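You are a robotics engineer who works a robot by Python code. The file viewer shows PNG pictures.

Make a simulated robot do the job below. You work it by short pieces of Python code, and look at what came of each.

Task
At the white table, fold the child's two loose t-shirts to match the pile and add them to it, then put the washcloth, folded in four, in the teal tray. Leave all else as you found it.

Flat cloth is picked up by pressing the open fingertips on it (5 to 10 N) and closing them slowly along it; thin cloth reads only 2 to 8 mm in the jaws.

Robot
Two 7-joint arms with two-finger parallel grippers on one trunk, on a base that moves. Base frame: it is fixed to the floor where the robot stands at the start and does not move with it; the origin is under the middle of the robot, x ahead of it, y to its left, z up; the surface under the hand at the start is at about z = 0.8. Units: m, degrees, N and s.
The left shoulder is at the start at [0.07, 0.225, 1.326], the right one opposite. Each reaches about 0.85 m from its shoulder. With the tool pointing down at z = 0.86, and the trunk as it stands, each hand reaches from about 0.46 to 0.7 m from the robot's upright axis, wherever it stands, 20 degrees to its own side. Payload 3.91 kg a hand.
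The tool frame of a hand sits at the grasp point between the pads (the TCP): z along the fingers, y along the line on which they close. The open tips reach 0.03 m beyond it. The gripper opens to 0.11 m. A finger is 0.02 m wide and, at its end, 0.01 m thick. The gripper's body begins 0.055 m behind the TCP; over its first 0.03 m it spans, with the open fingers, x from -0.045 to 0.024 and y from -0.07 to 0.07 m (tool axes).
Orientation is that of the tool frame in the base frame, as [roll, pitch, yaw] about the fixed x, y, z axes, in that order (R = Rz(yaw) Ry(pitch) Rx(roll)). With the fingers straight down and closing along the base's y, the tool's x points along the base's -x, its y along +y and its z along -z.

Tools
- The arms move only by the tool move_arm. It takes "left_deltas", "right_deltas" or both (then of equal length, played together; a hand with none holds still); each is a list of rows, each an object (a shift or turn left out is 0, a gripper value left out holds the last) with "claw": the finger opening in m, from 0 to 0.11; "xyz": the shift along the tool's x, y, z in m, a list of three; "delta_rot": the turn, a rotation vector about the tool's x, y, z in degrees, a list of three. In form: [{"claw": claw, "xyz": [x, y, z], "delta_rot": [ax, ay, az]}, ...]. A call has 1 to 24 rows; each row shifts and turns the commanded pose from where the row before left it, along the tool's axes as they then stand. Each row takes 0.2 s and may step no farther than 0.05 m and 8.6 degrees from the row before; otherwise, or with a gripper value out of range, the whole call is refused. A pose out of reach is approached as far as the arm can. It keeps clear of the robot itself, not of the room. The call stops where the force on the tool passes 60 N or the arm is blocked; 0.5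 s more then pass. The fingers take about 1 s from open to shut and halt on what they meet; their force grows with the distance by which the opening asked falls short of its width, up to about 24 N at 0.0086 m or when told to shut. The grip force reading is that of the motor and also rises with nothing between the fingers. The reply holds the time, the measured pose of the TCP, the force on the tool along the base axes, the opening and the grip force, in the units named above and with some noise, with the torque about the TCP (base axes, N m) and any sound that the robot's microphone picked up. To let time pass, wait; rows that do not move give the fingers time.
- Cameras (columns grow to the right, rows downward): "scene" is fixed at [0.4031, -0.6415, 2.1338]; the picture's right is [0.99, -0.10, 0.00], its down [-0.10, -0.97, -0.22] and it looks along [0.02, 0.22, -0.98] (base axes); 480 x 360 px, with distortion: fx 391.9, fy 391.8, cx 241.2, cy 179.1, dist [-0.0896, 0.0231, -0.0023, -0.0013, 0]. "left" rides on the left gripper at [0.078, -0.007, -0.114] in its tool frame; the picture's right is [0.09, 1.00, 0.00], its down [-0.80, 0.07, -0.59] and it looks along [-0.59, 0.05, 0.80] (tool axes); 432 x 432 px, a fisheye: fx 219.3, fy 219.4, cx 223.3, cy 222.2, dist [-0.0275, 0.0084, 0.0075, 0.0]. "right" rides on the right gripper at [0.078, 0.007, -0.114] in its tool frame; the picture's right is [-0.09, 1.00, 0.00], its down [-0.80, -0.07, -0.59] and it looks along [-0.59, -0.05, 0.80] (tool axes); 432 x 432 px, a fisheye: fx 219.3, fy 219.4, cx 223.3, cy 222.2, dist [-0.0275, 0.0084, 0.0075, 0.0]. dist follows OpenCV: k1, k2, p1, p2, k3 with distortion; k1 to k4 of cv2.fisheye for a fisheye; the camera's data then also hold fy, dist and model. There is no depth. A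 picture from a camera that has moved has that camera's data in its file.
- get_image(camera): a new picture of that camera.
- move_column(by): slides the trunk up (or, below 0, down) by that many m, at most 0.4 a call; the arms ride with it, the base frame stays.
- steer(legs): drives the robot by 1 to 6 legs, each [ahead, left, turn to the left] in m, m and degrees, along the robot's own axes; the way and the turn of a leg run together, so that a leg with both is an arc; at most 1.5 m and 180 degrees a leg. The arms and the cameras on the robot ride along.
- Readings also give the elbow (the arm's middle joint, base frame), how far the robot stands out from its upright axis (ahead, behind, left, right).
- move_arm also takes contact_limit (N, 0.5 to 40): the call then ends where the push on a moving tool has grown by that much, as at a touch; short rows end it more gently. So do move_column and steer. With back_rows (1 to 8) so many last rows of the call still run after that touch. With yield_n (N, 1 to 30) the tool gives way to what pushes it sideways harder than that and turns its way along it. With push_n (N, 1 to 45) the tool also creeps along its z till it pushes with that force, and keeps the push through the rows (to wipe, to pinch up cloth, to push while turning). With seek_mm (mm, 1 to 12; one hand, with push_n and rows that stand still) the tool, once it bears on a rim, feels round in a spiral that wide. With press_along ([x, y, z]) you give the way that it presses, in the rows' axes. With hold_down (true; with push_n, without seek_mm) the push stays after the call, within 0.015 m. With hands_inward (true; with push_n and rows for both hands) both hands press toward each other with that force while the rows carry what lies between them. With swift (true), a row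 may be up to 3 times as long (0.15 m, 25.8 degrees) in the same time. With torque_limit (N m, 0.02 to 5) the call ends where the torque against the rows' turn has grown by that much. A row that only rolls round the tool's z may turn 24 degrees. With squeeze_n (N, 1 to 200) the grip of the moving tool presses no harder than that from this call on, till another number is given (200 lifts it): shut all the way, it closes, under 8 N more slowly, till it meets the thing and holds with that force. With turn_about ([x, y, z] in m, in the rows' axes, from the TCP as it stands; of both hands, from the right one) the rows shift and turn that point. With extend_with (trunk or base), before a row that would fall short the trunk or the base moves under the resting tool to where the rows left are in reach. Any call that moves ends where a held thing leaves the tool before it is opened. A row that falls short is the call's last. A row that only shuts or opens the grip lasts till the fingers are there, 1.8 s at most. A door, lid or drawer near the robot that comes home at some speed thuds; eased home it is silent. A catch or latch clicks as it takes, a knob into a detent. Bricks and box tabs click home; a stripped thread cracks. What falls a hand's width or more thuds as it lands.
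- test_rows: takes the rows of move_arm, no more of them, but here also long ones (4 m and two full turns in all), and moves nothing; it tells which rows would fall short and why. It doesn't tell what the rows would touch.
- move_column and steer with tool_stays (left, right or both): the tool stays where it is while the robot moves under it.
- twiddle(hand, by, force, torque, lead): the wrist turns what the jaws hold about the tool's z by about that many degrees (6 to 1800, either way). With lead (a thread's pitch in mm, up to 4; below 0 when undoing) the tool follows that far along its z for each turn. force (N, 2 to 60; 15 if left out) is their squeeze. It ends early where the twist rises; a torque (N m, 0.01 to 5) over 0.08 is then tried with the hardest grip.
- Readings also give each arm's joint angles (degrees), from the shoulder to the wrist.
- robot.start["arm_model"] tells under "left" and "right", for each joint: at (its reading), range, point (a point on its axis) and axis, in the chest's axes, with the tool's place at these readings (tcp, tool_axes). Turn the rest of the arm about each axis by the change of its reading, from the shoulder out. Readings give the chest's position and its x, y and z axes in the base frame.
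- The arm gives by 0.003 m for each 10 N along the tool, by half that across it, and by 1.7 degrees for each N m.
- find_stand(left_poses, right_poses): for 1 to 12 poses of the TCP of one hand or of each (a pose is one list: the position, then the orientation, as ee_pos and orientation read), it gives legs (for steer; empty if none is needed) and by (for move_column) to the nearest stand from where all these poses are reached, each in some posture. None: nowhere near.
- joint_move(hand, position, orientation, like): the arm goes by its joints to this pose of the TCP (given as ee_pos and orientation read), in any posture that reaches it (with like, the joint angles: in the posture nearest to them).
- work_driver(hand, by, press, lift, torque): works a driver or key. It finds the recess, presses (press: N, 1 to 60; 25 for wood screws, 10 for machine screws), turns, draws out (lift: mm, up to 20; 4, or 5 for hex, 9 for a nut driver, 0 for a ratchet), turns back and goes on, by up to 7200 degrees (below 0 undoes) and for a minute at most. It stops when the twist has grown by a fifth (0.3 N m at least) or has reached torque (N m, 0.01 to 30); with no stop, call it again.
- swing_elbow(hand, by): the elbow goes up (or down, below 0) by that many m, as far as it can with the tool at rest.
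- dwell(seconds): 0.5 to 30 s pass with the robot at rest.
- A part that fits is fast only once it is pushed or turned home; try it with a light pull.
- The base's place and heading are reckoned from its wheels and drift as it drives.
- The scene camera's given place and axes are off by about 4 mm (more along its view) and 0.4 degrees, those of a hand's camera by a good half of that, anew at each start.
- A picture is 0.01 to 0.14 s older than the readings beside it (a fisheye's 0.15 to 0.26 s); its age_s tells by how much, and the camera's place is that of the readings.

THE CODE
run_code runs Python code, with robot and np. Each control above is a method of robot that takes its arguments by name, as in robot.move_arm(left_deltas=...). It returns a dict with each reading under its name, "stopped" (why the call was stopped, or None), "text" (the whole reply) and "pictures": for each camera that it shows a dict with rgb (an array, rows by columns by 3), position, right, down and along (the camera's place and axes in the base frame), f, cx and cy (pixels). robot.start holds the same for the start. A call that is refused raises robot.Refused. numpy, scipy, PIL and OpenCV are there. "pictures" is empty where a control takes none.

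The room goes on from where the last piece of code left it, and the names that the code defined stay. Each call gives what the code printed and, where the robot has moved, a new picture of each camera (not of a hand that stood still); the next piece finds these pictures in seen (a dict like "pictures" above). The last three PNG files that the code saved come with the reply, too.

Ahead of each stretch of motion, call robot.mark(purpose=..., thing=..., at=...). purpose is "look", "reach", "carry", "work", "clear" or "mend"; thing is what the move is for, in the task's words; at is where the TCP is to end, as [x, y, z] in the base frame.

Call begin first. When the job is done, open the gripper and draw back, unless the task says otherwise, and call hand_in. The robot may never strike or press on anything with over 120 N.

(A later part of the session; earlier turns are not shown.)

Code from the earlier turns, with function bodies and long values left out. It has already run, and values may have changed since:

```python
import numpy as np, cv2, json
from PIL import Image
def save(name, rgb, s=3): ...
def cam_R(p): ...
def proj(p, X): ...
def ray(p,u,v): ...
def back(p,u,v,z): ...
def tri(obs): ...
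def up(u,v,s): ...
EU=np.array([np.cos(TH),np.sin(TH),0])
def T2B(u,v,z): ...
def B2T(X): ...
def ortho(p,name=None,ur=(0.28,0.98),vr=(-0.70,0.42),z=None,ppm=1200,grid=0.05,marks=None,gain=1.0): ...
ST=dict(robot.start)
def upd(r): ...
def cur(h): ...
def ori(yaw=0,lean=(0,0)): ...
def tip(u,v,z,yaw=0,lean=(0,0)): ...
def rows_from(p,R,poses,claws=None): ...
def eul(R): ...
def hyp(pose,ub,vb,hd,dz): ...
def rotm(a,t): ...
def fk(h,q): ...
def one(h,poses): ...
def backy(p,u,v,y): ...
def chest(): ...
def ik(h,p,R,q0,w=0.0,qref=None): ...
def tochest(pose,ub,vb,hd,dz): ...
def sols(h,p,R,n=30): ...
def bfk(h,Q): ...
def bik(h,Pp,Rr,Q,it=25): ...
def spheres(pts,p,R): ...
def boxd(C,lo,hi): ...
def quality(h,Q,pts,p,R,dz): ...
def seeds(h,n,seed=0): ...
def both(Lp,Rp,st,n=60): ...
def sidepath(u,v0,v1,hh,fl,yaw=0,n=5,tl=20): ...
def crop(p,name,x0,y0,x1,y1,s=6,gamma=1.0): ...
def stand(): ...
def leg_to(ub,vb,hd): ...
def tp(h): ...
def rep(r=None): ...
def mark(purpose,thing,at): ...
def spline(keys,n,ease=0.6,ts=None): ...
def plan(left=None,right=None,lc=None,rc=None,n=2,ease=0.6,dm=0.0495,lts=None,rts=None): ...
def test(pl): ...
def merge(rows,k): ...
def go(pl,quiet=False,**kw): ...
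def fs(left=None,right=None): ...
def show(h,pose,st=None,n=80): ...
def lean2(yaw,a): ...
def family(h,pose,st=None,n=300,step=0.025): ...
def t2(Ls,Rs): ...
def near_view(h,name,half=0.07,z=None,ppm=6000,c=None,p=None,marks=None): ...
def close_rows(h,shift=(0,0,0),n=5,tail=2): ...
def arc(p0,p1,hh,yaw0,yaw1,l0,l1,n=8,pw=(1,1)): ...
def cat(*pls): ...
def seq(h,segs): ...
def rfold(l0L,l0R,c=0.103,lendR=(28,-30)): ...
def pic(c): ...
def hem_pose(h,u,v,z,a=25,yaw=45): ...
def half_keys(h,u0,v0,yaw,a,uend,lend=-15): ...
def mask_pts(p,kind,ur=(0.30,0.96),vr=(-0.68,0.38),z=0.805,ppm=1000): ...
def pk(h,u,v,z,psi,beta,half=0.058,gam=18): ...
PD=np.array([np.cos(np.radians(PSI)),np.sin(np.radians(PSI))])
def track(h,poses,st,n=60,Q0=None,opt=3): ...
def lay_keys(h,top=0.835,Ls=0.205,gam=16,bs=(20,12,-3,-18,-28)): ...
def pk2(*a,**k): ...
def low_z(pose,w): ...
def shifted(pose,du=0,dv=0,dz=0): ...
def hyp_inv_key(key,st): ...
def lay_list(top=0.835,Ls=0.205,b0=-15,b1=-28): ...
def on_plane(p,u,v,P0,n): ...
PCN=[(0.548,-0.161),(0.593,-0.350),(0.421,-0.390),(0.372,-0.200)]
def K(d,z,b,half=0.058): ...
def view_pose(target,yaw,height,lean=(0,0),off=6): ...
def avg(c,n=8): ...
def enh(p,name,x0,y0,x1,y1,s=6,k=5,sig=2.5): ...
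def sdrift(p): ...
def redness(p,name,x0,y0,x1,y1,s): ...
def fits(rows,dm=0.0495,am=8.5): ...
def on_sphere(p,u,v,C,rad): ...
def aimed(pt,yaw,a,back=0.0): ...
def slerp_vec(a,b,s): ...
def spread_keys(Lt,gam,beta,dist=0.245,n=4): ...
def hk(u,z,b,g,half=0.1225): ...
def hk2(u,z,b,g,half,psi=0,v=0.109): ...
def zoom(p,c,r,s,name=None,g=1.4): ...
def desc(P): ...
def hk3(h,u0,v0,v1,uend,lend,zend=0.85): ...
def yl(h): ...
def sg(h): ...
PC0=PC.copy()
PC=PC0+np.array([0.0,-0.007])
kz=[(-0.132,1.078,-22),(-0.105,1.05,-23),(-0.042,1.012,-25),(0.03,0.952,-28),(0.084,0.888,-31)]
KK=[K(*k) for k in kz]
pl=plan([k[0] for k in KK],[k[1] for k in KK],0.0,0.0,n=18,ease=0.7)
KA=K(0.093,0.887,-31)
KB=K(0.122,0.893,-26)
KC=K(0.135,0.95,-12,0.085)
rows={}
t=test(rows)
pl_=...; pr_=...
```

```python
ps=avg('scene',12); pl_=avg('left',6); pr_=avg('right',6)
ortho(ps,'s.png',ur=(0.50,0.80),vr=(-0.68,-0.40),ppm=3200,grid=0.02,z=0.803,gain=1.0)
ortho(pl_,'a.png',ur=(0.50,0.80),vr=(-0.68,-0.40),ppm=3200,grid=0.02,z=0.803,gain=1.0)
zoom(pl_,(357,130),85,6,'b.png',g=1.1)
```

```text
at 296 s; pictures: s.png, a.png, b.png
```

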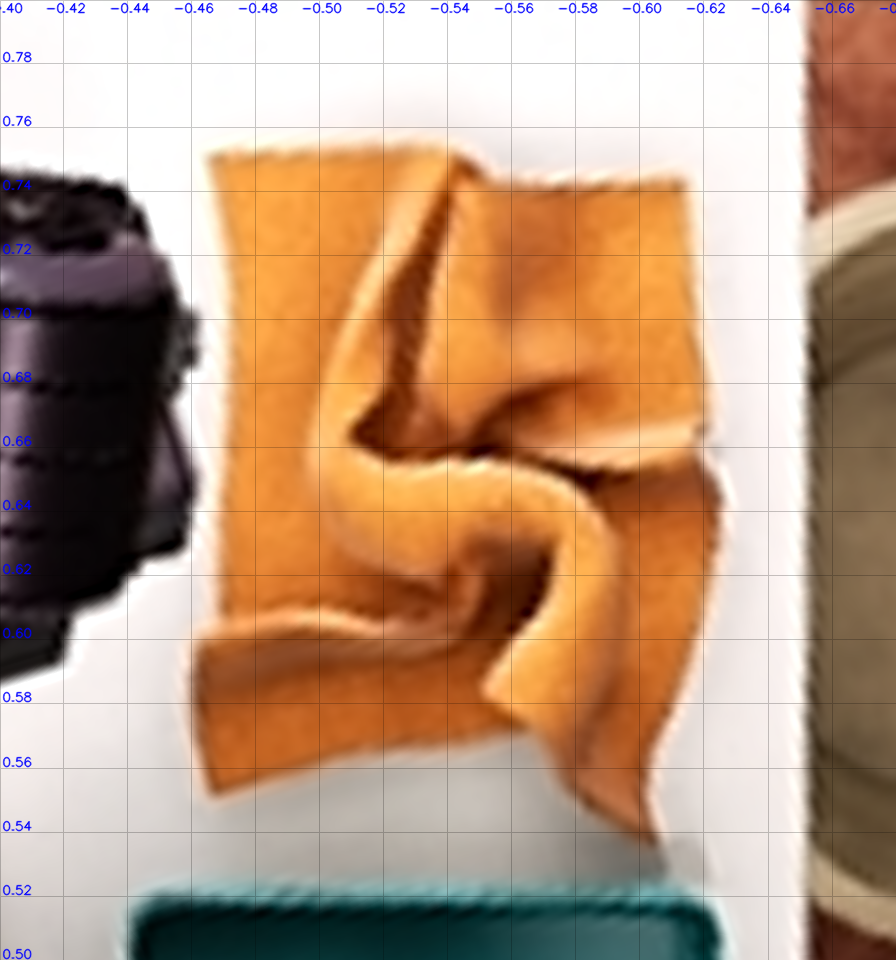

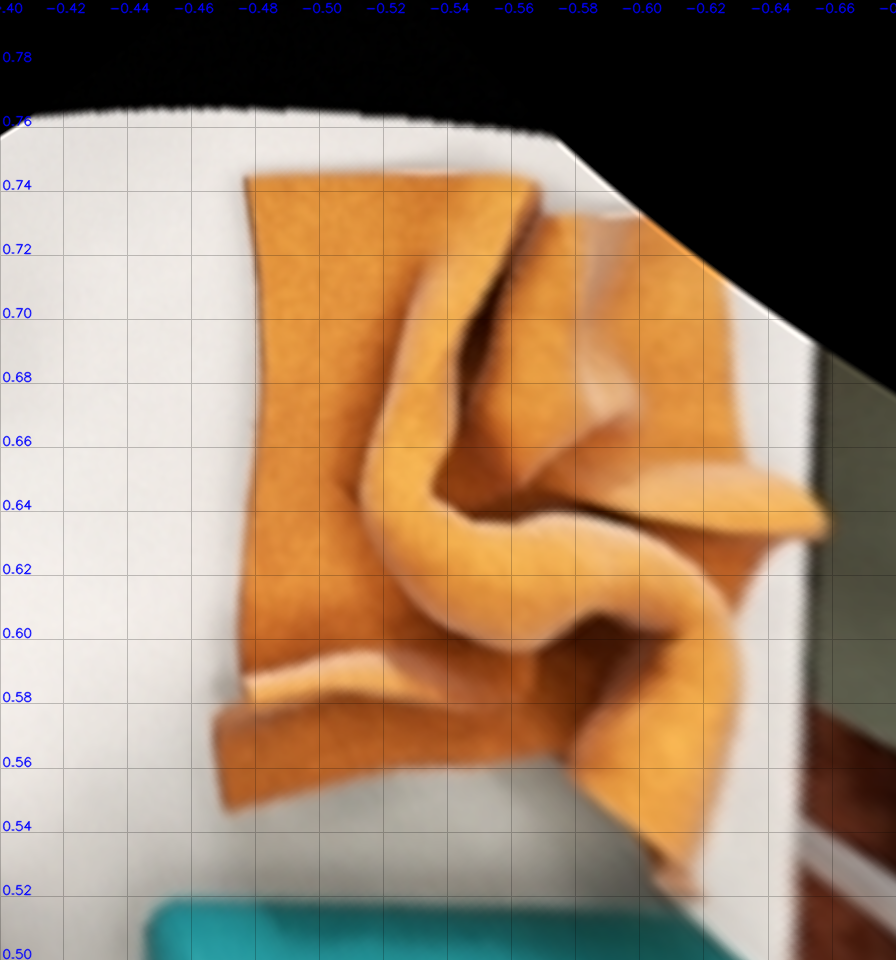

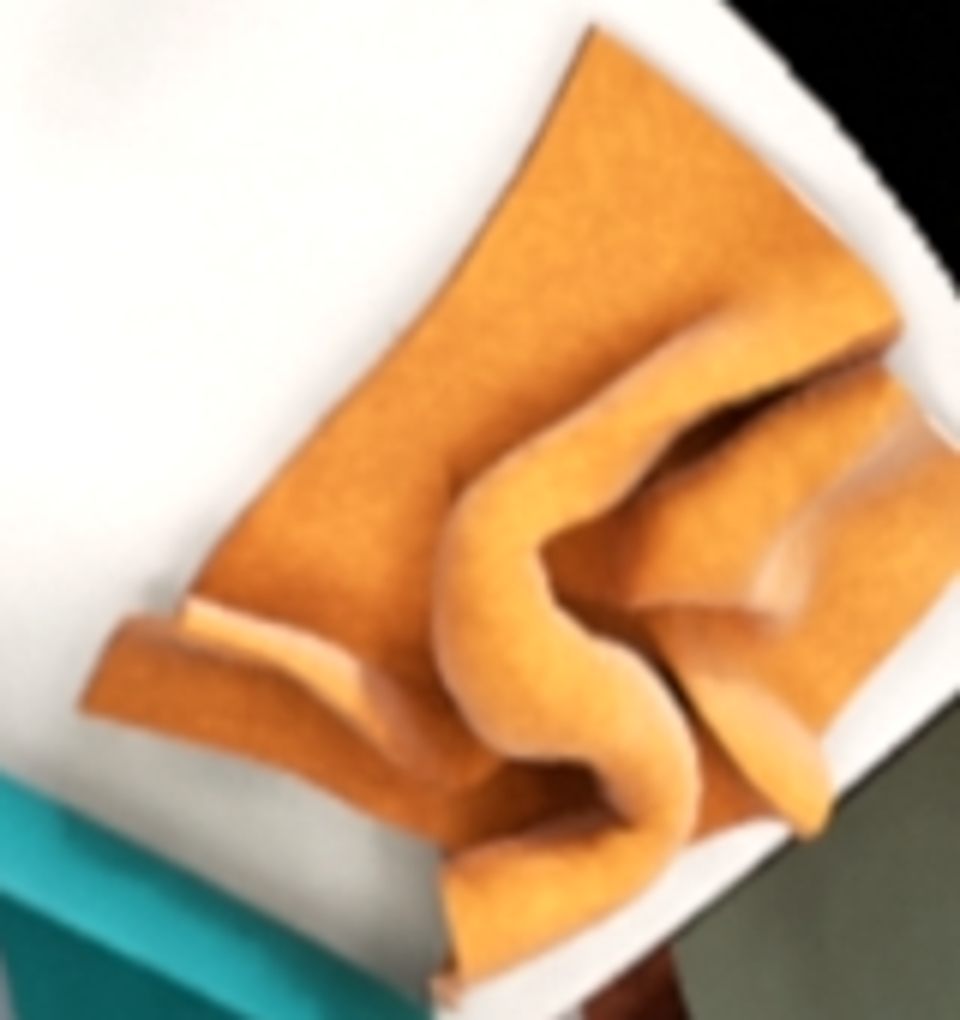

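```python
print('elbows',B2T(np.array(ST['left_elbow'])).round(2),B2T(np.array(ST['right_elbow'])).round(2))
# floor line of the green cabinets
for uv in((8,160),(28,205),(55,250),(80,280)):
    print('R',B2T(back(pr_,*uv,0.0)).round(2))
for uv in((390,195),(394,225),(398,255)):
    print('L',B2T(back(pl_,*uv,0.0)).round(2))
def wk(u,z,beta,half,vc=-0.505,gam=14): return [pk(h,u,vc,z,0,beta,half=half,gam=gam) for h in('left','right')]
for st in((0.16,-0.35,-15,0),(0.16,-0.35,-10,0),(0.16,-0.34,-20,0)):
    seqs=[wk(0.725,0.86,0,0.06,-0.547,18),wk(0.725,0.803,0,0.06,-0.547,18),wk(0.72,0.93,0,0.08,-0.53),wk(0.76,1.07,5,0.105),wk(0.78,1.03,8,0.105),wk(0.70,0.95,15,0.105),wk(0.60,0.90,15,0.105),wk(0.66,0.915,5,0.105),wk(0.73,0.812,0,0.105)]
    print(st,t2([hyp(s[0],*st) for s in seqs],[hyp(s[1],*st) for s in seqs]))
```

```text
elbows [ 0.62 -0.17  1.36] [ 0.1  -0.63  1.3 ]
R [ 0.9  -1.47  0.  ]
R [ 1.3  -1.51  0.  ]
R [ 1.9  -1.56  0.  ]
R [ 2.56 -1.57  0.  ]
L [ 0.24 -1.48  0.  ]
L [ 0.06 -1.78  0.  ]
L [-0.19 -2.23  0.  ]
(0.16, -0.35, -15, 0) every row is in reach
(0.16, -0.35, -10, 0) every row is in reach
(0.16, -0.34, -20, 0) right hand would fall short: row 2, 9 (row 2: joint 3 at its end (1 is at the shoulder); short by 0.028 m and 0.0 degrees)
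at 296 s; pictures: scene
```

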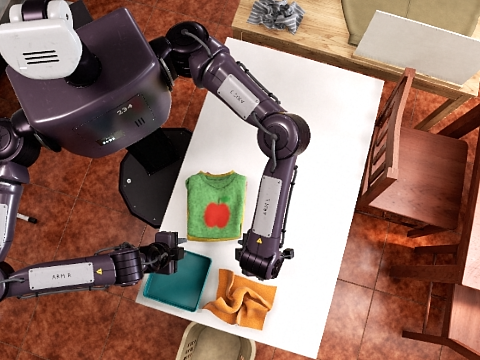

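```python
mark('reach','washcloth',T2B(0.69,-0.35,0.98))
r=upd(robot.steer(legs=[leg_to(0.158,-0.35,-11)])); rep(r)
pl_=avg('left',4); pr_=avg('right',4); ps=avg('scene',5)
ortho(pl_,'a.png',ur=(0.50,0.80),vr=(-0.68,-0.40),ppm=3200,grid=0.02,z=0.803,gain=1.0)
ortho(pr_,'b.png',ur=(0.50,0.80),vr=(-0.68,-0.40),ppm=3200,grid=0.02,z=0.803,gain=1.0)
```

```text
left tip [ 0.6777 -0.3365  0.9502] w 0.0262 gf 0.0 F [0.8, 1.0, 1.3] q [97.8, 16.7, -125.9, 69.1, -64.7, 39.5, 23.2]
right tip [ 0.5638 -0.4621  0.9494] w 0.0285 gf 0.1 F [1.0, 0.4, 0.5] q [85.9, 38.7, -105.1, 109.7, -54.2, -0.6, 101.8]
stand [ 1.60e-01 -3.52e-01 -1.09e+01  1.00e-03] t 298.1
at 298 s; pictures: scene, right, left, a.png, b.png
```

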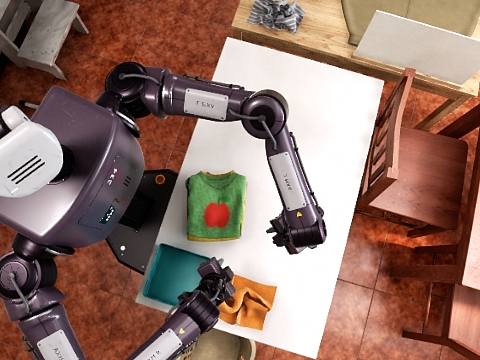

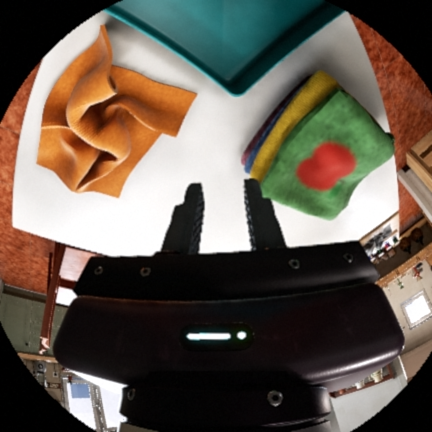

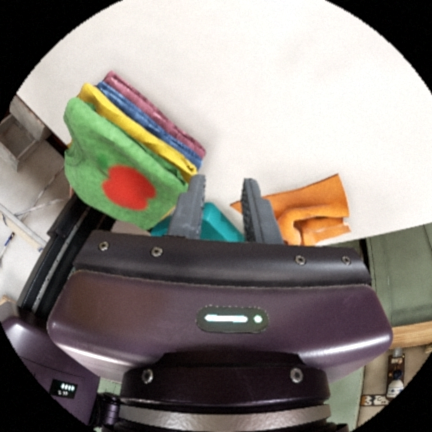

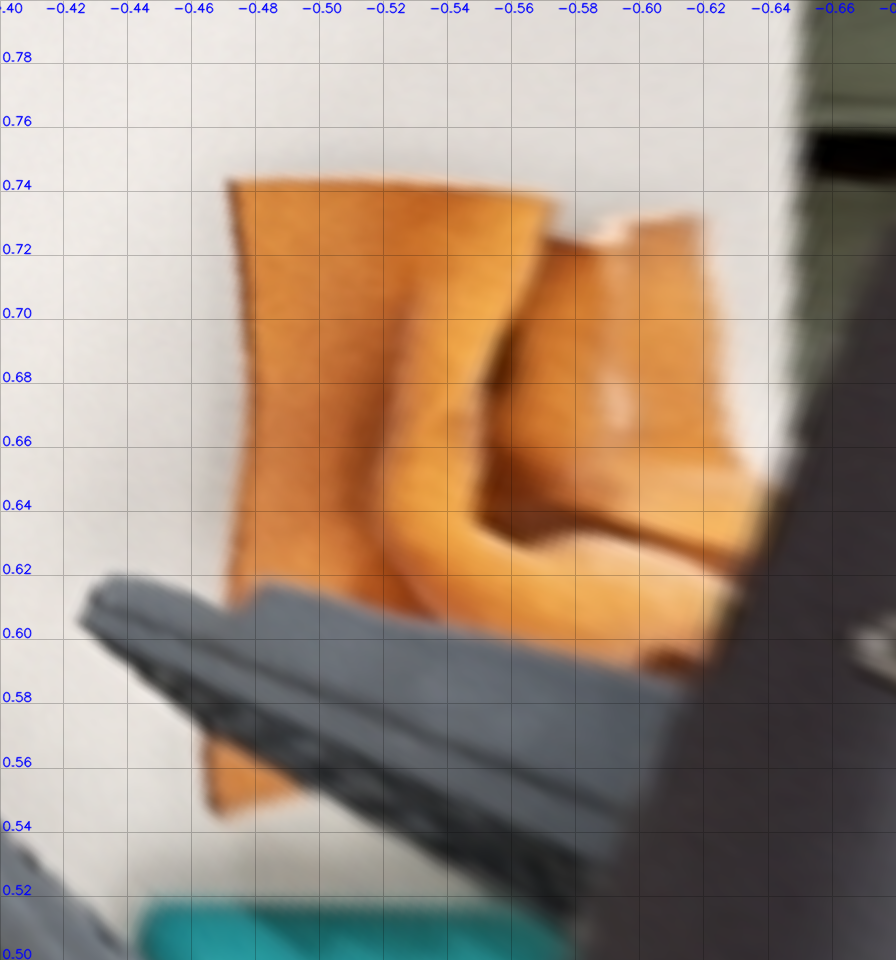

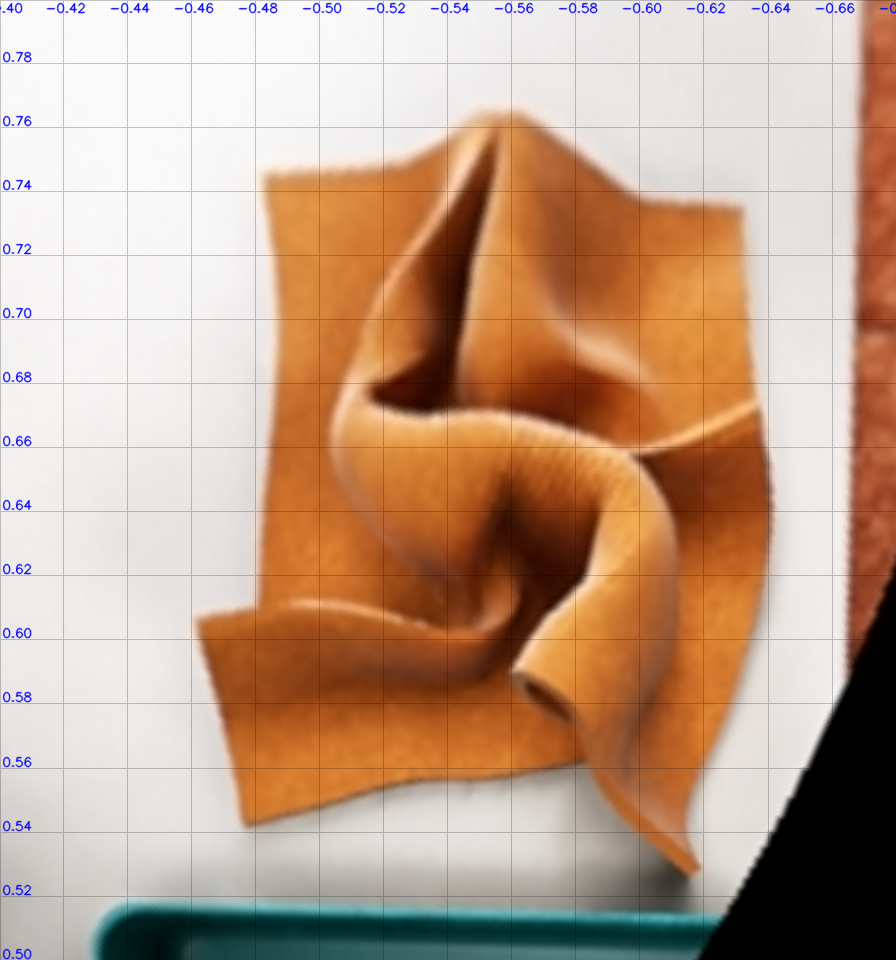

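```python
def wh(h,u,v,z,beta=0,gam=17,psi=0): return pk(h,u,v,z,psi,beta,half=0,gam=gam)
Lp=[wh('left',0.715,-0.44,0.915,-3,17,-18),wh('left',0.725,-0.497,0.833,0)]
Rp=[wh('right',0.67,-0.585,0.915,-3,17,-18),wh('right',0.717,-0.616,0.833,0)]
pl=plan(Lp,Rp,0.022,0.022,n=10,ease=0.6); t=test(pl); print(t)
if 'every' in t[1]:
    mark('reach','washcloth',Lp[-1][0])
    r=go(pl)
    pl_=avg('left',3); pr_=avg('right',3)
    near_view('left','a.png',z=0.802,p=pl_,half=0.06); near_view('right','b.png',z=0.802,p=pr_,half=0.06)
```

```text
(10, 'every row is in reach')
NOTE ["left joints allow a turn about the tool's z of: [260.0, -200.0]", "right joints allow a turn about the tool's z of: [190.0, -220.0]"]
left tip [ 0.7246 -0.4977  0.8327] w 0.0224 gf 0.0 F [1.1, 1.0, 0.3] q [74.9, 0.7, -112.0, 45.7, -48.7, 12.1, 61.6]
right tip [ 0.718  -0.6157  0.8331] w 0.0217 gf 0.1 F [0.7, 0.7, 0.2] q [80.3, 17.4, -124.7, 47.1, -45.4, 31.7, 31.0]
stand [ 1.60e-01 -3.52e-01 -1.09e+01  3.00e-03] t 300.7
at 301 s; pictures: scene, right, left, a.png, b.png
```

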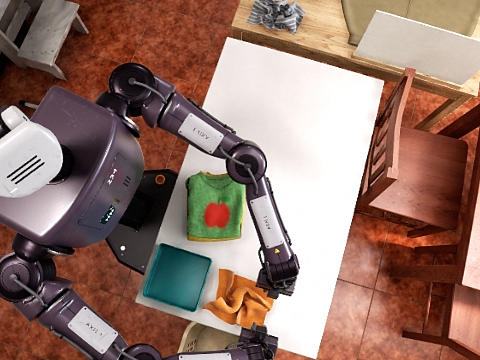

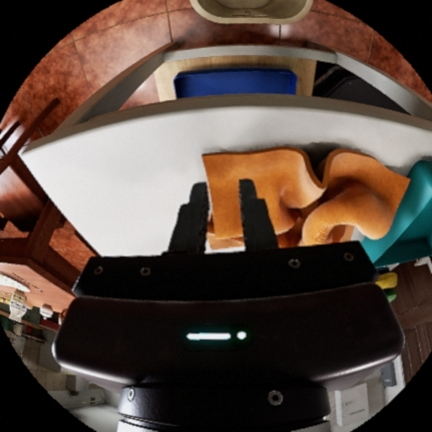

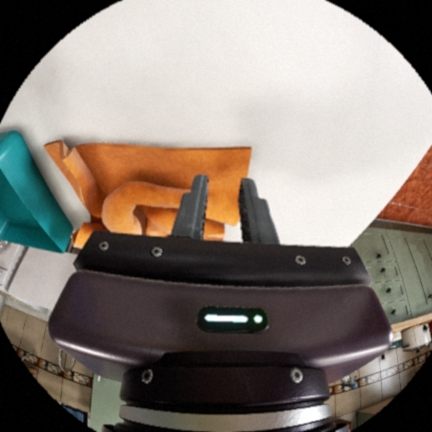

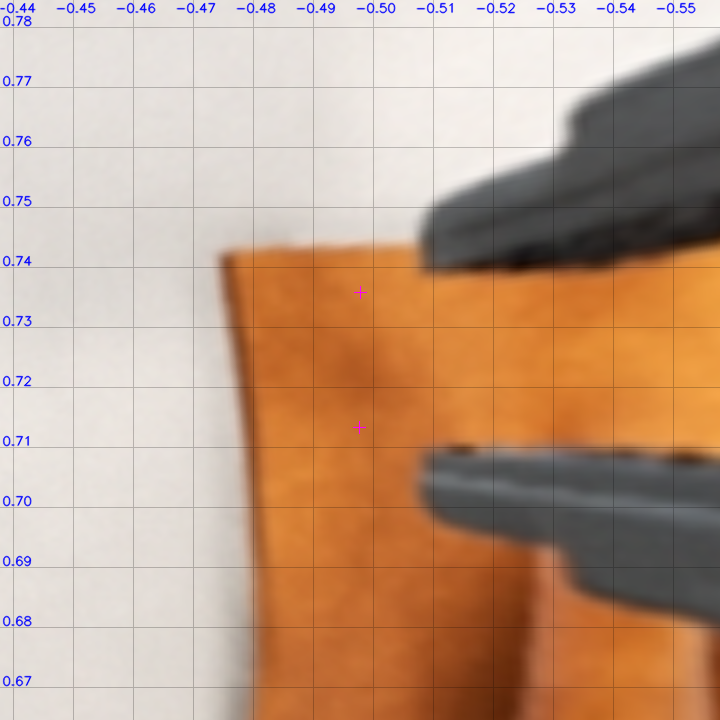

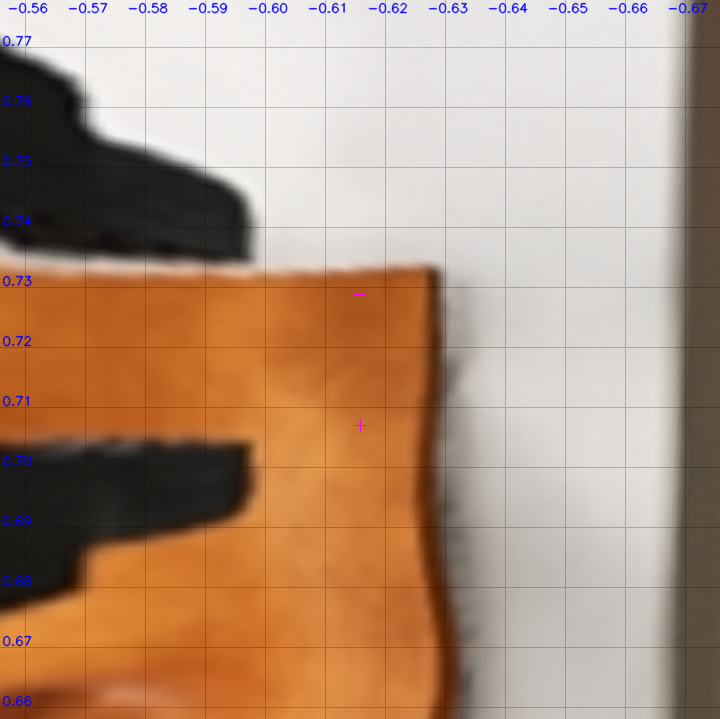

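```python
Lg=wh('left',0.7235,-0.495,0.802,0); Rg=wh('right',0.7135,-0.613,0.802,0)
mark('reach','washcloth',Lg[0])
r=go(plan([Lg],[Rg],None,None,n=4,ease=0.8),quiet=True); print(ST['left_wrist_force'],ST['right_wrist_force'],tp('left'),tp('right'))
fl,fr=ST['left_wrist_force'][2],ST['right_wrist_force'][2]
if 4.5<fl<12 and 4.5<fr<12:
    mark('work','washcloth',Lg[0])
    r=go({'left_deltas':close_rows('left',(0,0,0),4,0),'right_deltas':close_rows('right',(0,0,0),4,0)})
pl_=pic('left'); pr_=pic('right')
Image.fromarray(np.hstack([np.array(zoom(pl_,(222,180),60,6)),np.array(zoom(pr_,(222,180),60,6))])).save('h.png')
```

```text
NOTE ["left joints allow a turn about the tool's z of: [260.0, -200.0]", "right joints allow a turn about the tool's z of: [180.0, -220.0]"]
[-0.2, 1.2, 8.4] [-0.5, -1.3, 8.2] [ 0.72413923 -0.49574308  0.80517296] [ 0.71413024 -0.61332889  0.80532625]
NOTE ["left joints allow a turn about the tool's z of: [260.0, -200.0]", "right joints allow a turn about the tool's z of: [180.0, -220.0]"]
left tip [ 0.7245 -0.4959  0.8051] w 0.0 gf 18.4 F [-0.9, -0.1, 6.7] q [71.1, -1.6, -113.2, 39.3, -45.8, 13.6, 59.2]
right tip [ 0.7138 -0.6133  0.8053] w 0.0072 gf 4.4 F [-0.5, -0.3, 8.4] q [76.1, 14.2, -125.6, 40.8, -43.5, 33.1, 30.4]
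stand [ 1.60e-01 -3.52e-01 -1.09e+01  3.00e-03] t 308.5
at 309 s; pictures: scene, right, left, h.png
```

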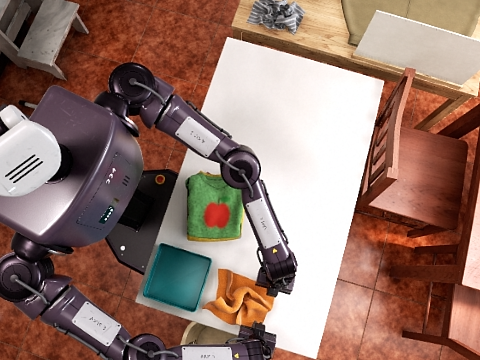

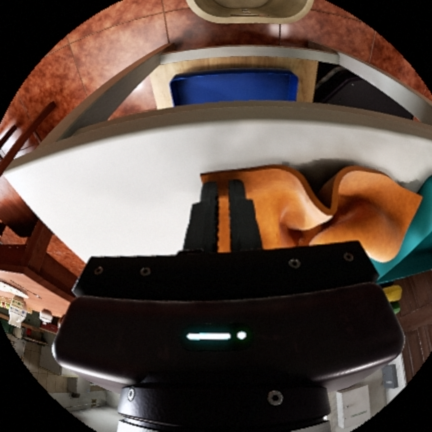

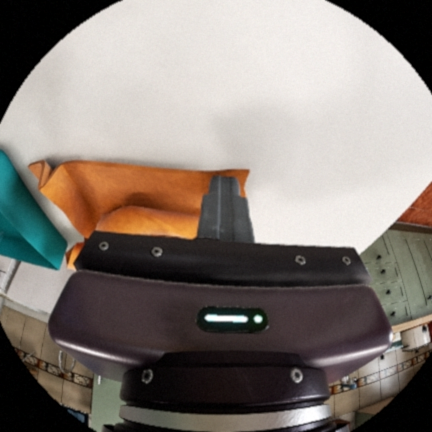

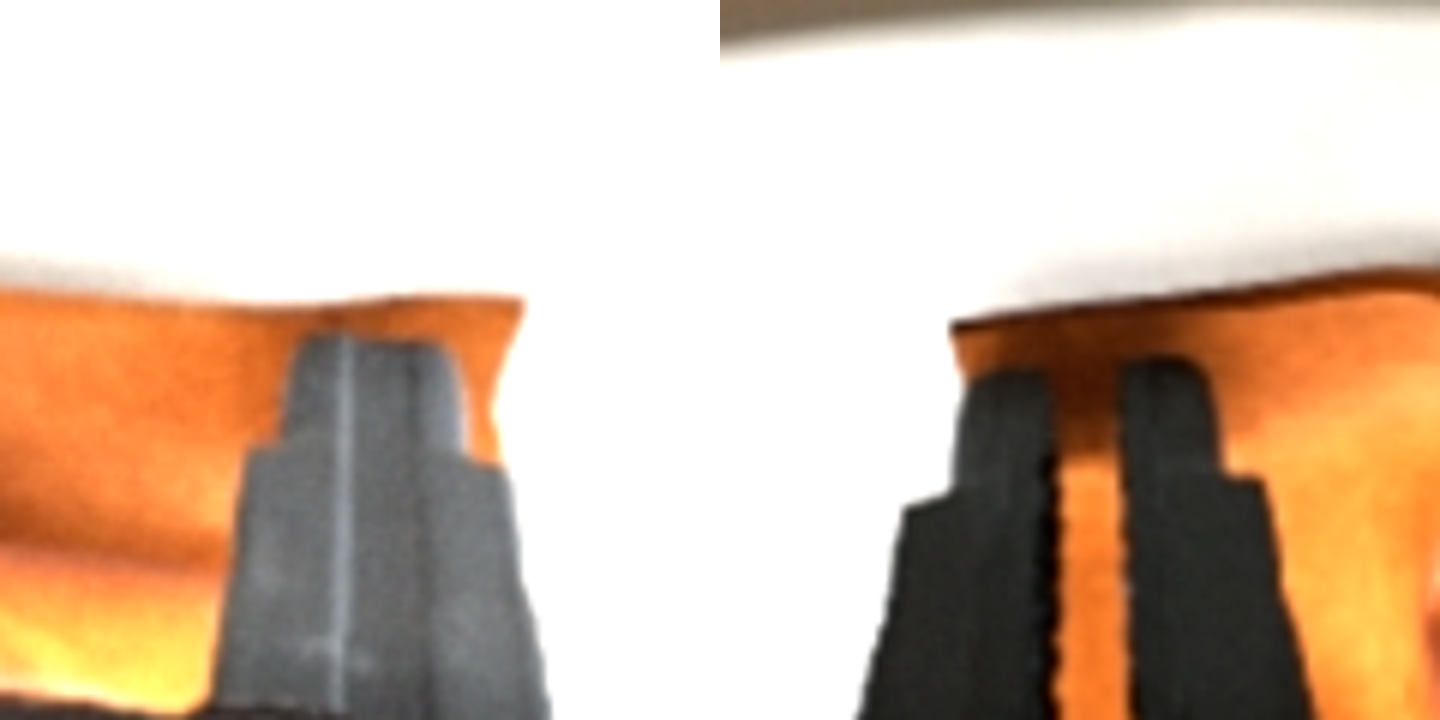

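```python
r=robot.get_image(camera='right'); print(r['text'][:900])
pl_=avg('left',3); pr_=avg('right',3)
Image.fromarray(np.hstack([np.array(zoom(pl_,(222,180),45,9,g=1.2)),np.array(zoom(pr_,(222,180),45,9,g=1.8))])).save('h.png')
```

```text
taken
at 309 s; pictures: h.png
```

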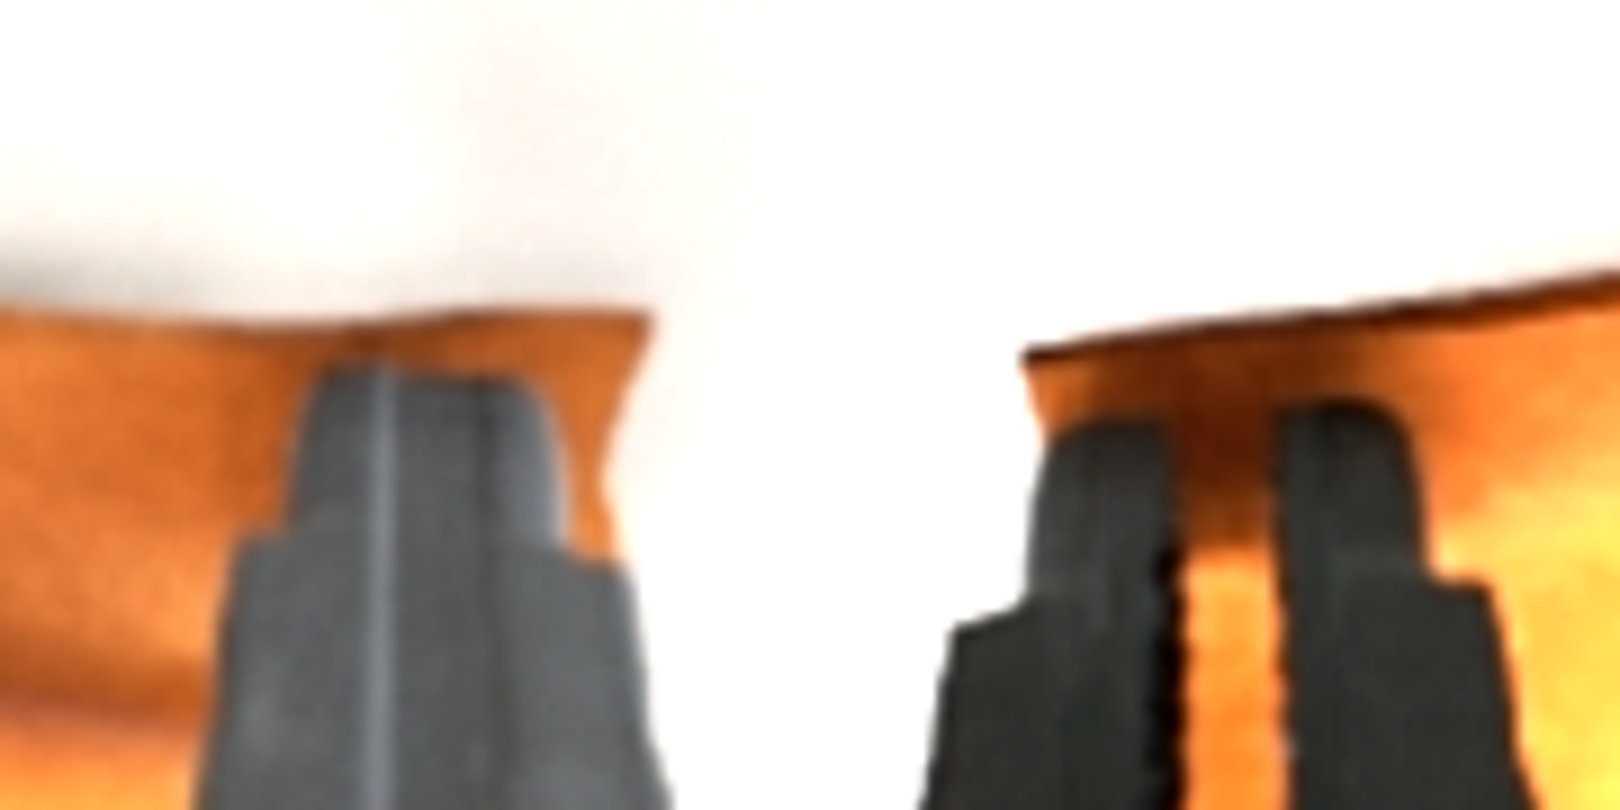

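```python
Lg=wh('left',0.7105,-0.497,0.8025,0); Rg=wh('right',0.7005,-0.612,0.8025,0)
mark('mend','washcloth',Lg[0])
rows={h+'_deltas':seq(h,[([shifted(G,0.008,0,0.012)],1,None,0),([shifted(G,0,0,0.014)],4,0.046,0.3),([G],3,0.046,0.6)]) for h,G in(('left',Lg),('right',Rg))}
for v in rows.values():
    v[0]['claw']=0.012
r=go(rows,quiet=True); print(ST['left_wrist_force'],ST['right_wrist_force'],tp('left'),tp('right'))
p1=pic('left'); p2=pic('right')
fl,fr=ST['left_wrist_force'][2],ST['right_wrist_force'][2]
if 4.5<fl<12 and 4.5<fr<12:
    r=go({'left_deltas':close_rows('left',(0,0,0),7,0),'right_deltas':close_rows('right',(0,0,0),7,0)})
pl_=pic('left'); pr_=pic('right')
Image.fromarray(np.vstack([np.hstack([np.array(zoom(a,(222,180),70,4)),np.array(zoom(b,(222,180),70,4,g=1.8))]) for a,b in((p1,p2),(pl_,pr_))])).save('h.png')
```

```text
NOTE ["left joints allow a turn about the tool's z of: [260.0, -200.0]", "right joints allow a turn about the tool's z of: [360.0, -220.0]"]
[-0.1, 0.2, 11.2] [0.1, -0.3, 11.3] [ 0.70981844 -0.49589573  0.80508046] [ 0.7001691  -0.61244273  0.80532638]
NOTE ["left joints allow a turn about the tool's z of: [260.0, -200.0]", "right joints allow a turn about the tool's z of: [360.0, -220.0]"]
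left tip [ 0.7105 -0.4967  0.805 ] w 0.0076 gf 2.6 F [0.1, 1.1, 12.3] q [71.1, -0.2, -112.0, 43.3, -46.7, 10.5, 60.3]
right tip [ 0.7007 -0.6122  0.8052] w 0.008 gf 5.6 F [-1.4, 0.5, 12.9] q [76.7, 17.5, -123.8, 46.6, -43.9, 29.2, 30.4]
stand [ 1.60e-01 -3.52e-01 -1.09e+01  3.00e-03] t 317.3
at 317 s; pictures: scene, right, left, h.png
```

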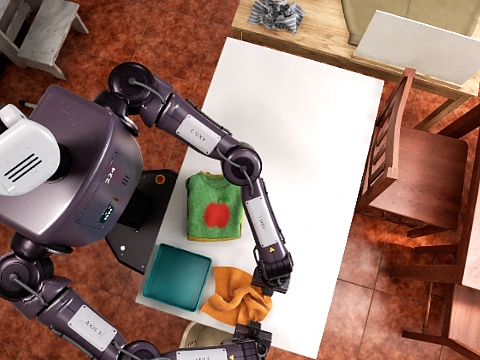

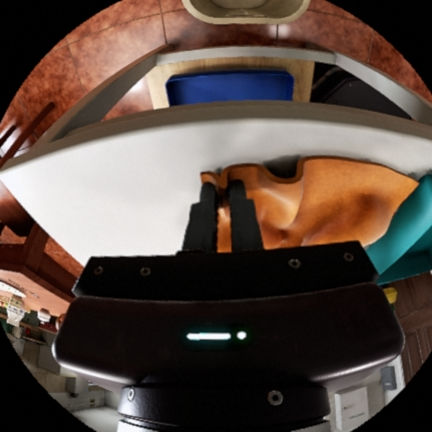

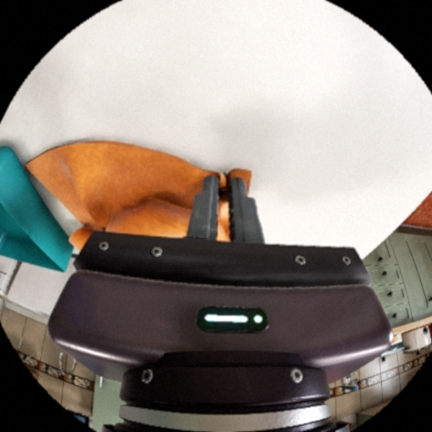

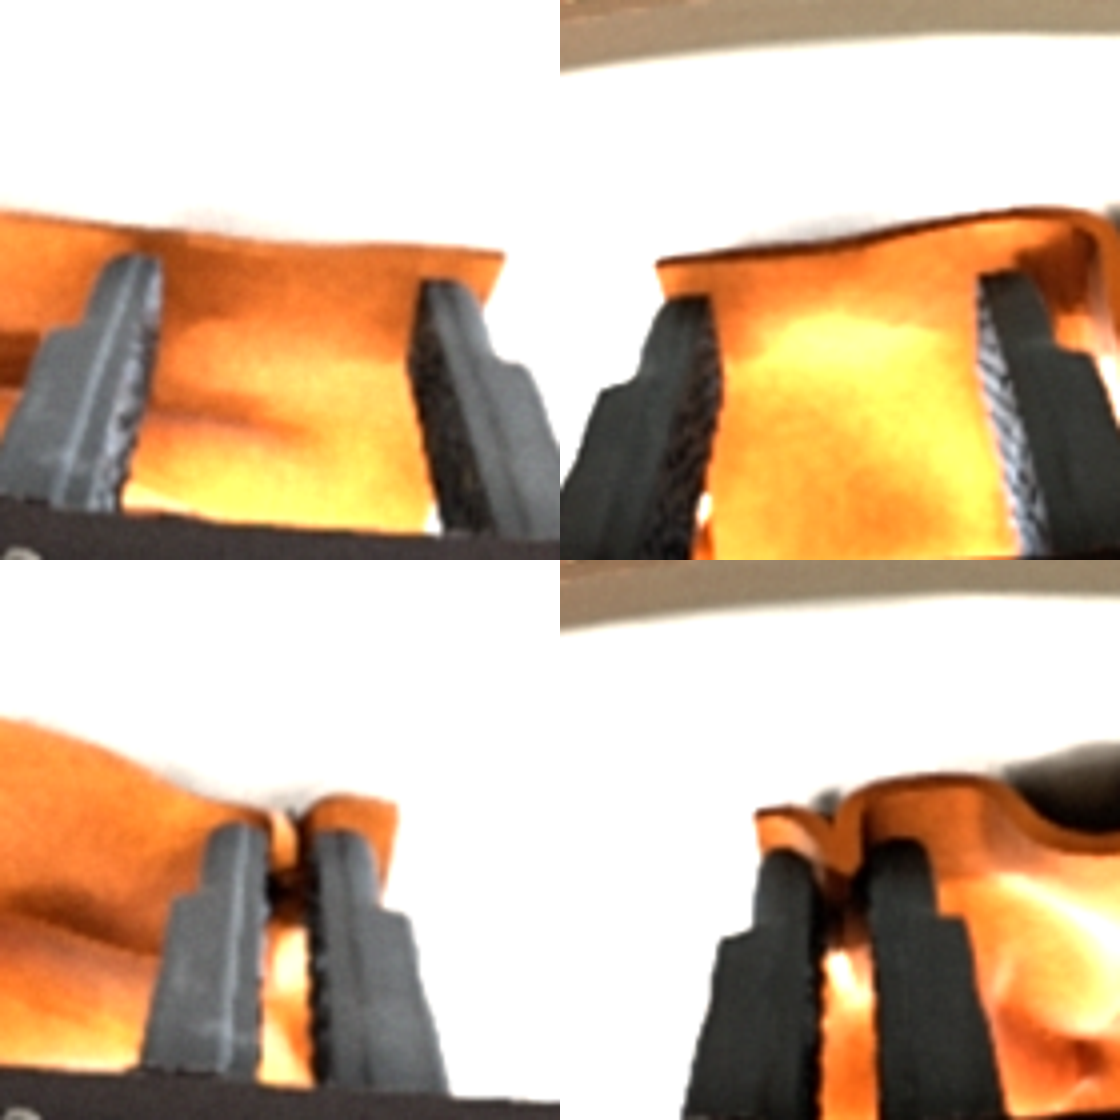

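```python
ks=[wk(0.708,0.86,0,0.068,-0.549,17),wk(0.725,0.96,3,0.086,-0.535,16),wk(0.755,1.055,6,0.095,-0.52,15)]
pl=plan([k[0] for k in ks],[k[1] for k in ks],0.0,0.0,n=13,ease=0.7); t=test(pl); print(t)
if 'every' in t[1]:
    mark('work','washcloth',ks[-1][0][0])
    r=go(pl)
    pl_=avg('left',2); pr_=avg('right',2)
    Image.fromarray(np.hstack([np.array(zoom(pl_,(222,150),110,4)),np.array(zoom(pr_,(222,150),110,4))])).save('h.png')
    ortho(avg('scene',5),'s.png',ur=(0.55,0.90),vr=(-0.70,-0.34),ppm=2400,grid=0.02,z=1.05)
```

```text
(13, 'every row is in reach')
NOTE ["left joints allow a turn about the tool's z of: [260.0, -110.0]", "right joints allow a turn about the tool's z of: [150.0, -220.0]"]
left tip [ 0.7554 -0.4253  1.0503] w 0.0042 gf 23.2 F [-1.3, 1.2, -1.6] q [99.8, 21.4, -104.1, 77.1, -65.5, 11.2, 68.8]
right tip [ 0.7549 -0.6148  1.0491] w 0.0042 gf 24.2 F [1.0, 1.8, -1.2] q [105.9, 24.7, -120.7, 65.2, -59.5, 32.6, 35.0]
stand [ 1.60e-01 -3.52e-01 -1.09e+01  2.00e-03] t 320.5
at 323 s; pictures: scene, right, left, h.png, s.png
```

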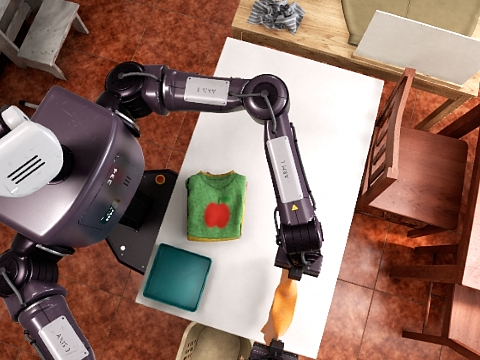

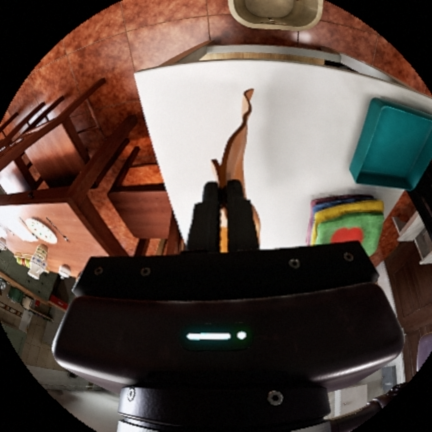

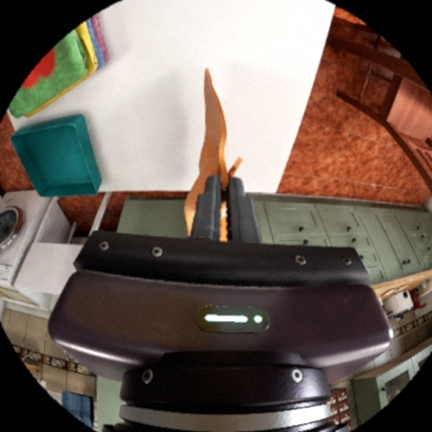

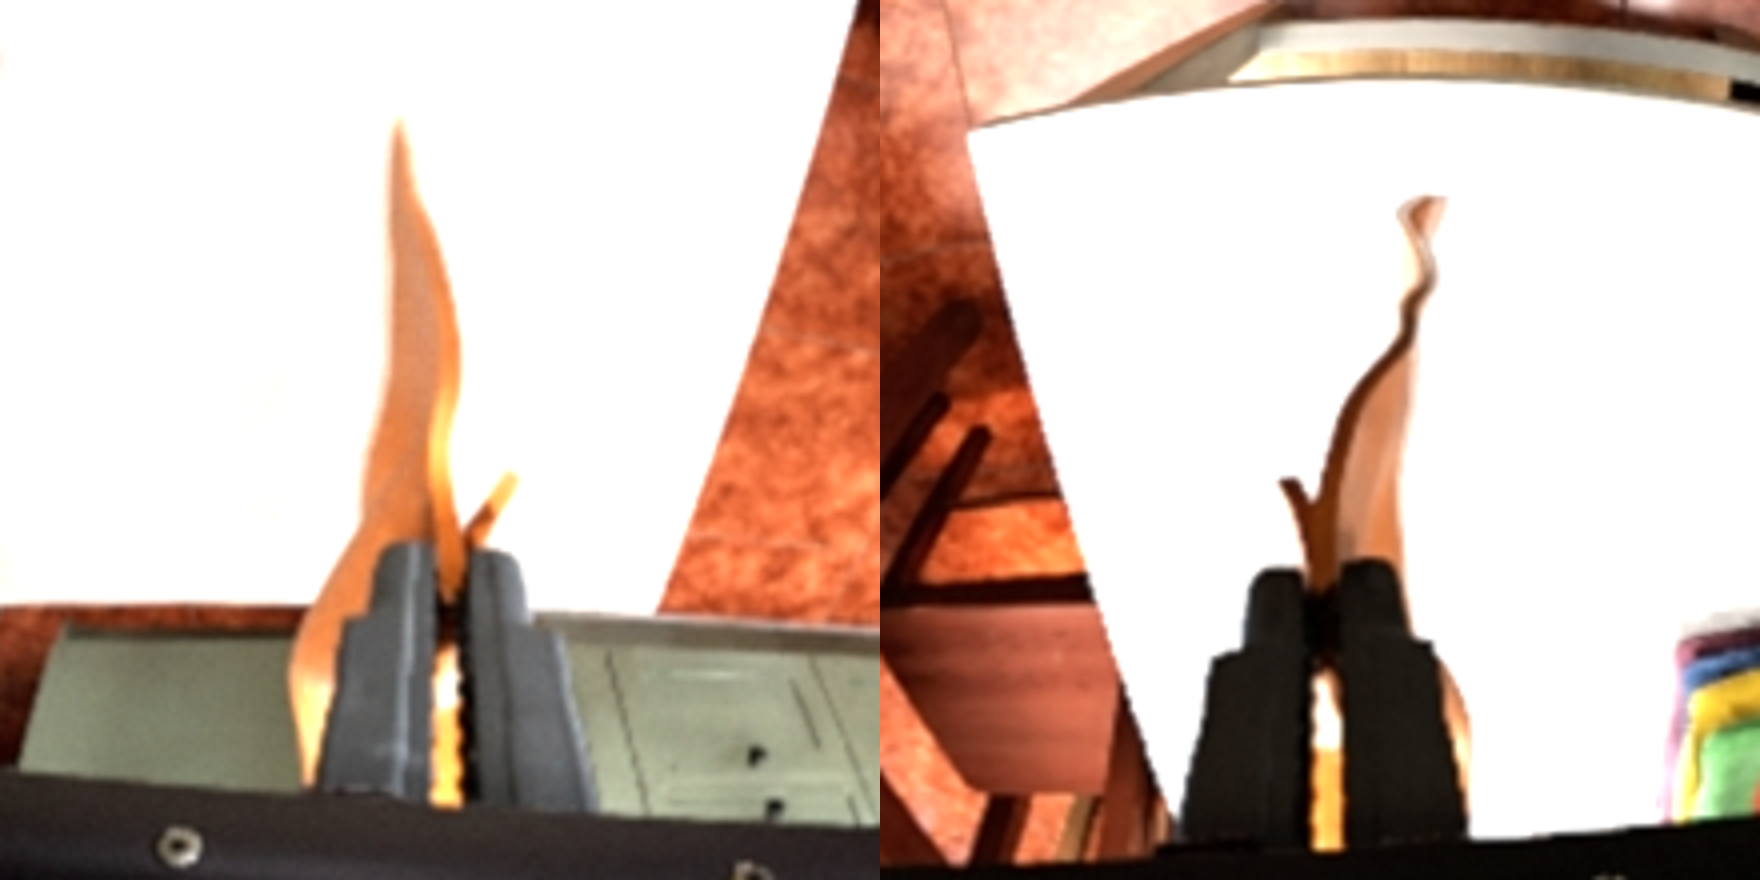

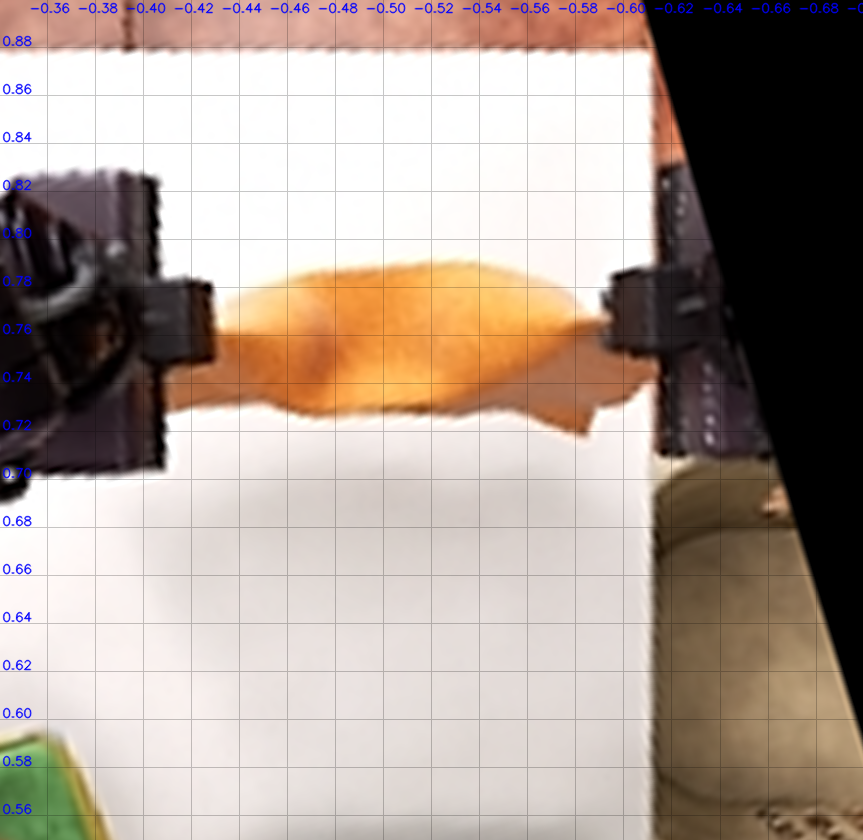

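```python
ps=avg('scene',6)
sc=proj(ps,T2B(0.718,-0.585,1.05))
X,e=tri([(ps,*sc),(pr_,112+(1445-880)/4,40+198/4)]); print(B2T(X),e)
for z in(0.80,0.82,0.84,0.86):
    print(z,B2T(back(pr_,112+(1445-880)/4,40+198/4,z)).round(3),B2T(back(pl_,112+398/4,40+118/4,z)).round(3),B2T(back(ps,*sc,z)).round(3))
def onplane_u(p,u,v,U):
    w=ray(p,u,v); o=np.array(p['position']); s=(U-o@EU)/(w@EU); return B2T(o+s*w)
# flange ends
for z in(1.035,1.04,1.045):
    print(z,B2T(back(pl_,112+512/4,40+476/4,z)).round(3),B2T(back(pr_,112+(1288-880)/4,40+480/4,z)).round(3))
```

```text
[ 0.73157784 -0.61895917  0.81896182] [0.007520368627265312, 0.007520368627265308]
0.8 [ 0.724 -0.615  0.8  ] [ 0.751 -0.385  0.8  ] [ 0.741 -0.62   0.8  ]
0.82 [ 0.724 -0.621  0.82 ] [ 0.75  -0.381  0.82 ] [ 0.739 -0.617  0.82 ]
0.84 [ 0.725 -0.627  0.84 ] [ 0.749 -0.377  0.84 ] [ 0.737 -0.614  0.84 ]
0.86 [ 0.726 -0.634  0.86 ] [ 0.748 -0.373  0.86 ] [ 0.735 -0.611  0.86 ]
1.035 [ 0.766 -0.405  1.035] [ 0.761 -0.633  1.035]
1.04 [ 0.764 -0.401  1.04 ] [ 0.76  -0.637  1.04 ]
1.045 [ 0.763 -0.398  1.045] [ 0.759 -0.64   1.045]
at 323 s; pictures: none, as the robot has not moved
```

```python
vc=-0.525
ks=[wk(0.782,1.022,14,0.101,vc,15),wk(0.752,0.985,18,0.102,vc,15),wk(0.69,0.935,20,0.102,vc,15),wk(0.635,0.892,15,0.102,vc,15)]
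k2=[wk(0.655,0.892,5,0.102,vc,15),wk(0.692,0.862,-5,0.102,vc,15)]
rows={h+'_deltas':seq(h,[([k[i] for k in ks],12,0.0,0.5),([k[i] for k in k2],5,0.0,0.7)]) for i,h in enumerate(('left','right'))}
t=test(rows); print(t,[fits(v,0.0495) for v in rows.values()])
if 'every' in t[1] and all(fits(v,0.0495) for v in rows.values()):
    mark('work','washcloth',k2[-1][0][0])
    r=go(rows)
    pl_=avg('left',2); pr_=avg('right',2)
    ortho(pl_,'a.png',ur=(0.56,0.84),vr=(-0.68,-0.34),ppm=2600,grid=0.02,z=0.803)
    ortho(pr_,'b.png',ur=(0.56,0.84),vr=(-0.68,-0.34),ppm=2600,grid=0.02,z=0.803)
    ortho(avg('scene',5),'s.png',ur=(0.56,0.84),vr=(-0.68,-0.34),ppm=2600,grid=0.02,z=0.803)
```

```text
(17, 'every row is in reach') [True, True]
NOTE ["left joints allow a turn about the tool's z of: [260.0, -130.0]", "right joints allow a turn about the tool's z of: [170.0, -220.0]"]
left tip [ 0.6927 -0.4229  0.8611] w 0.0038 gf 23.1 F [-1.5, 1.4, 0.2] q [80.0, 17.3, -110.5, 68.2, -52.9, 10.4, 64.8]
right tip [ 0.6928 -0.6269  0.8607] w 0.0042 gf 23.7 F [0.7, 0.5, -0.5] q [85.5, 20.1, -125.9, 54.1, -51.9, 32.0, 32.2]
stand [ 1.60e-01 -3.52e-01 -1.09e+01  2.00e-03] t 327.2
at 327 s; pictures: scene, right, left, a.png, b.png, s.png
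```

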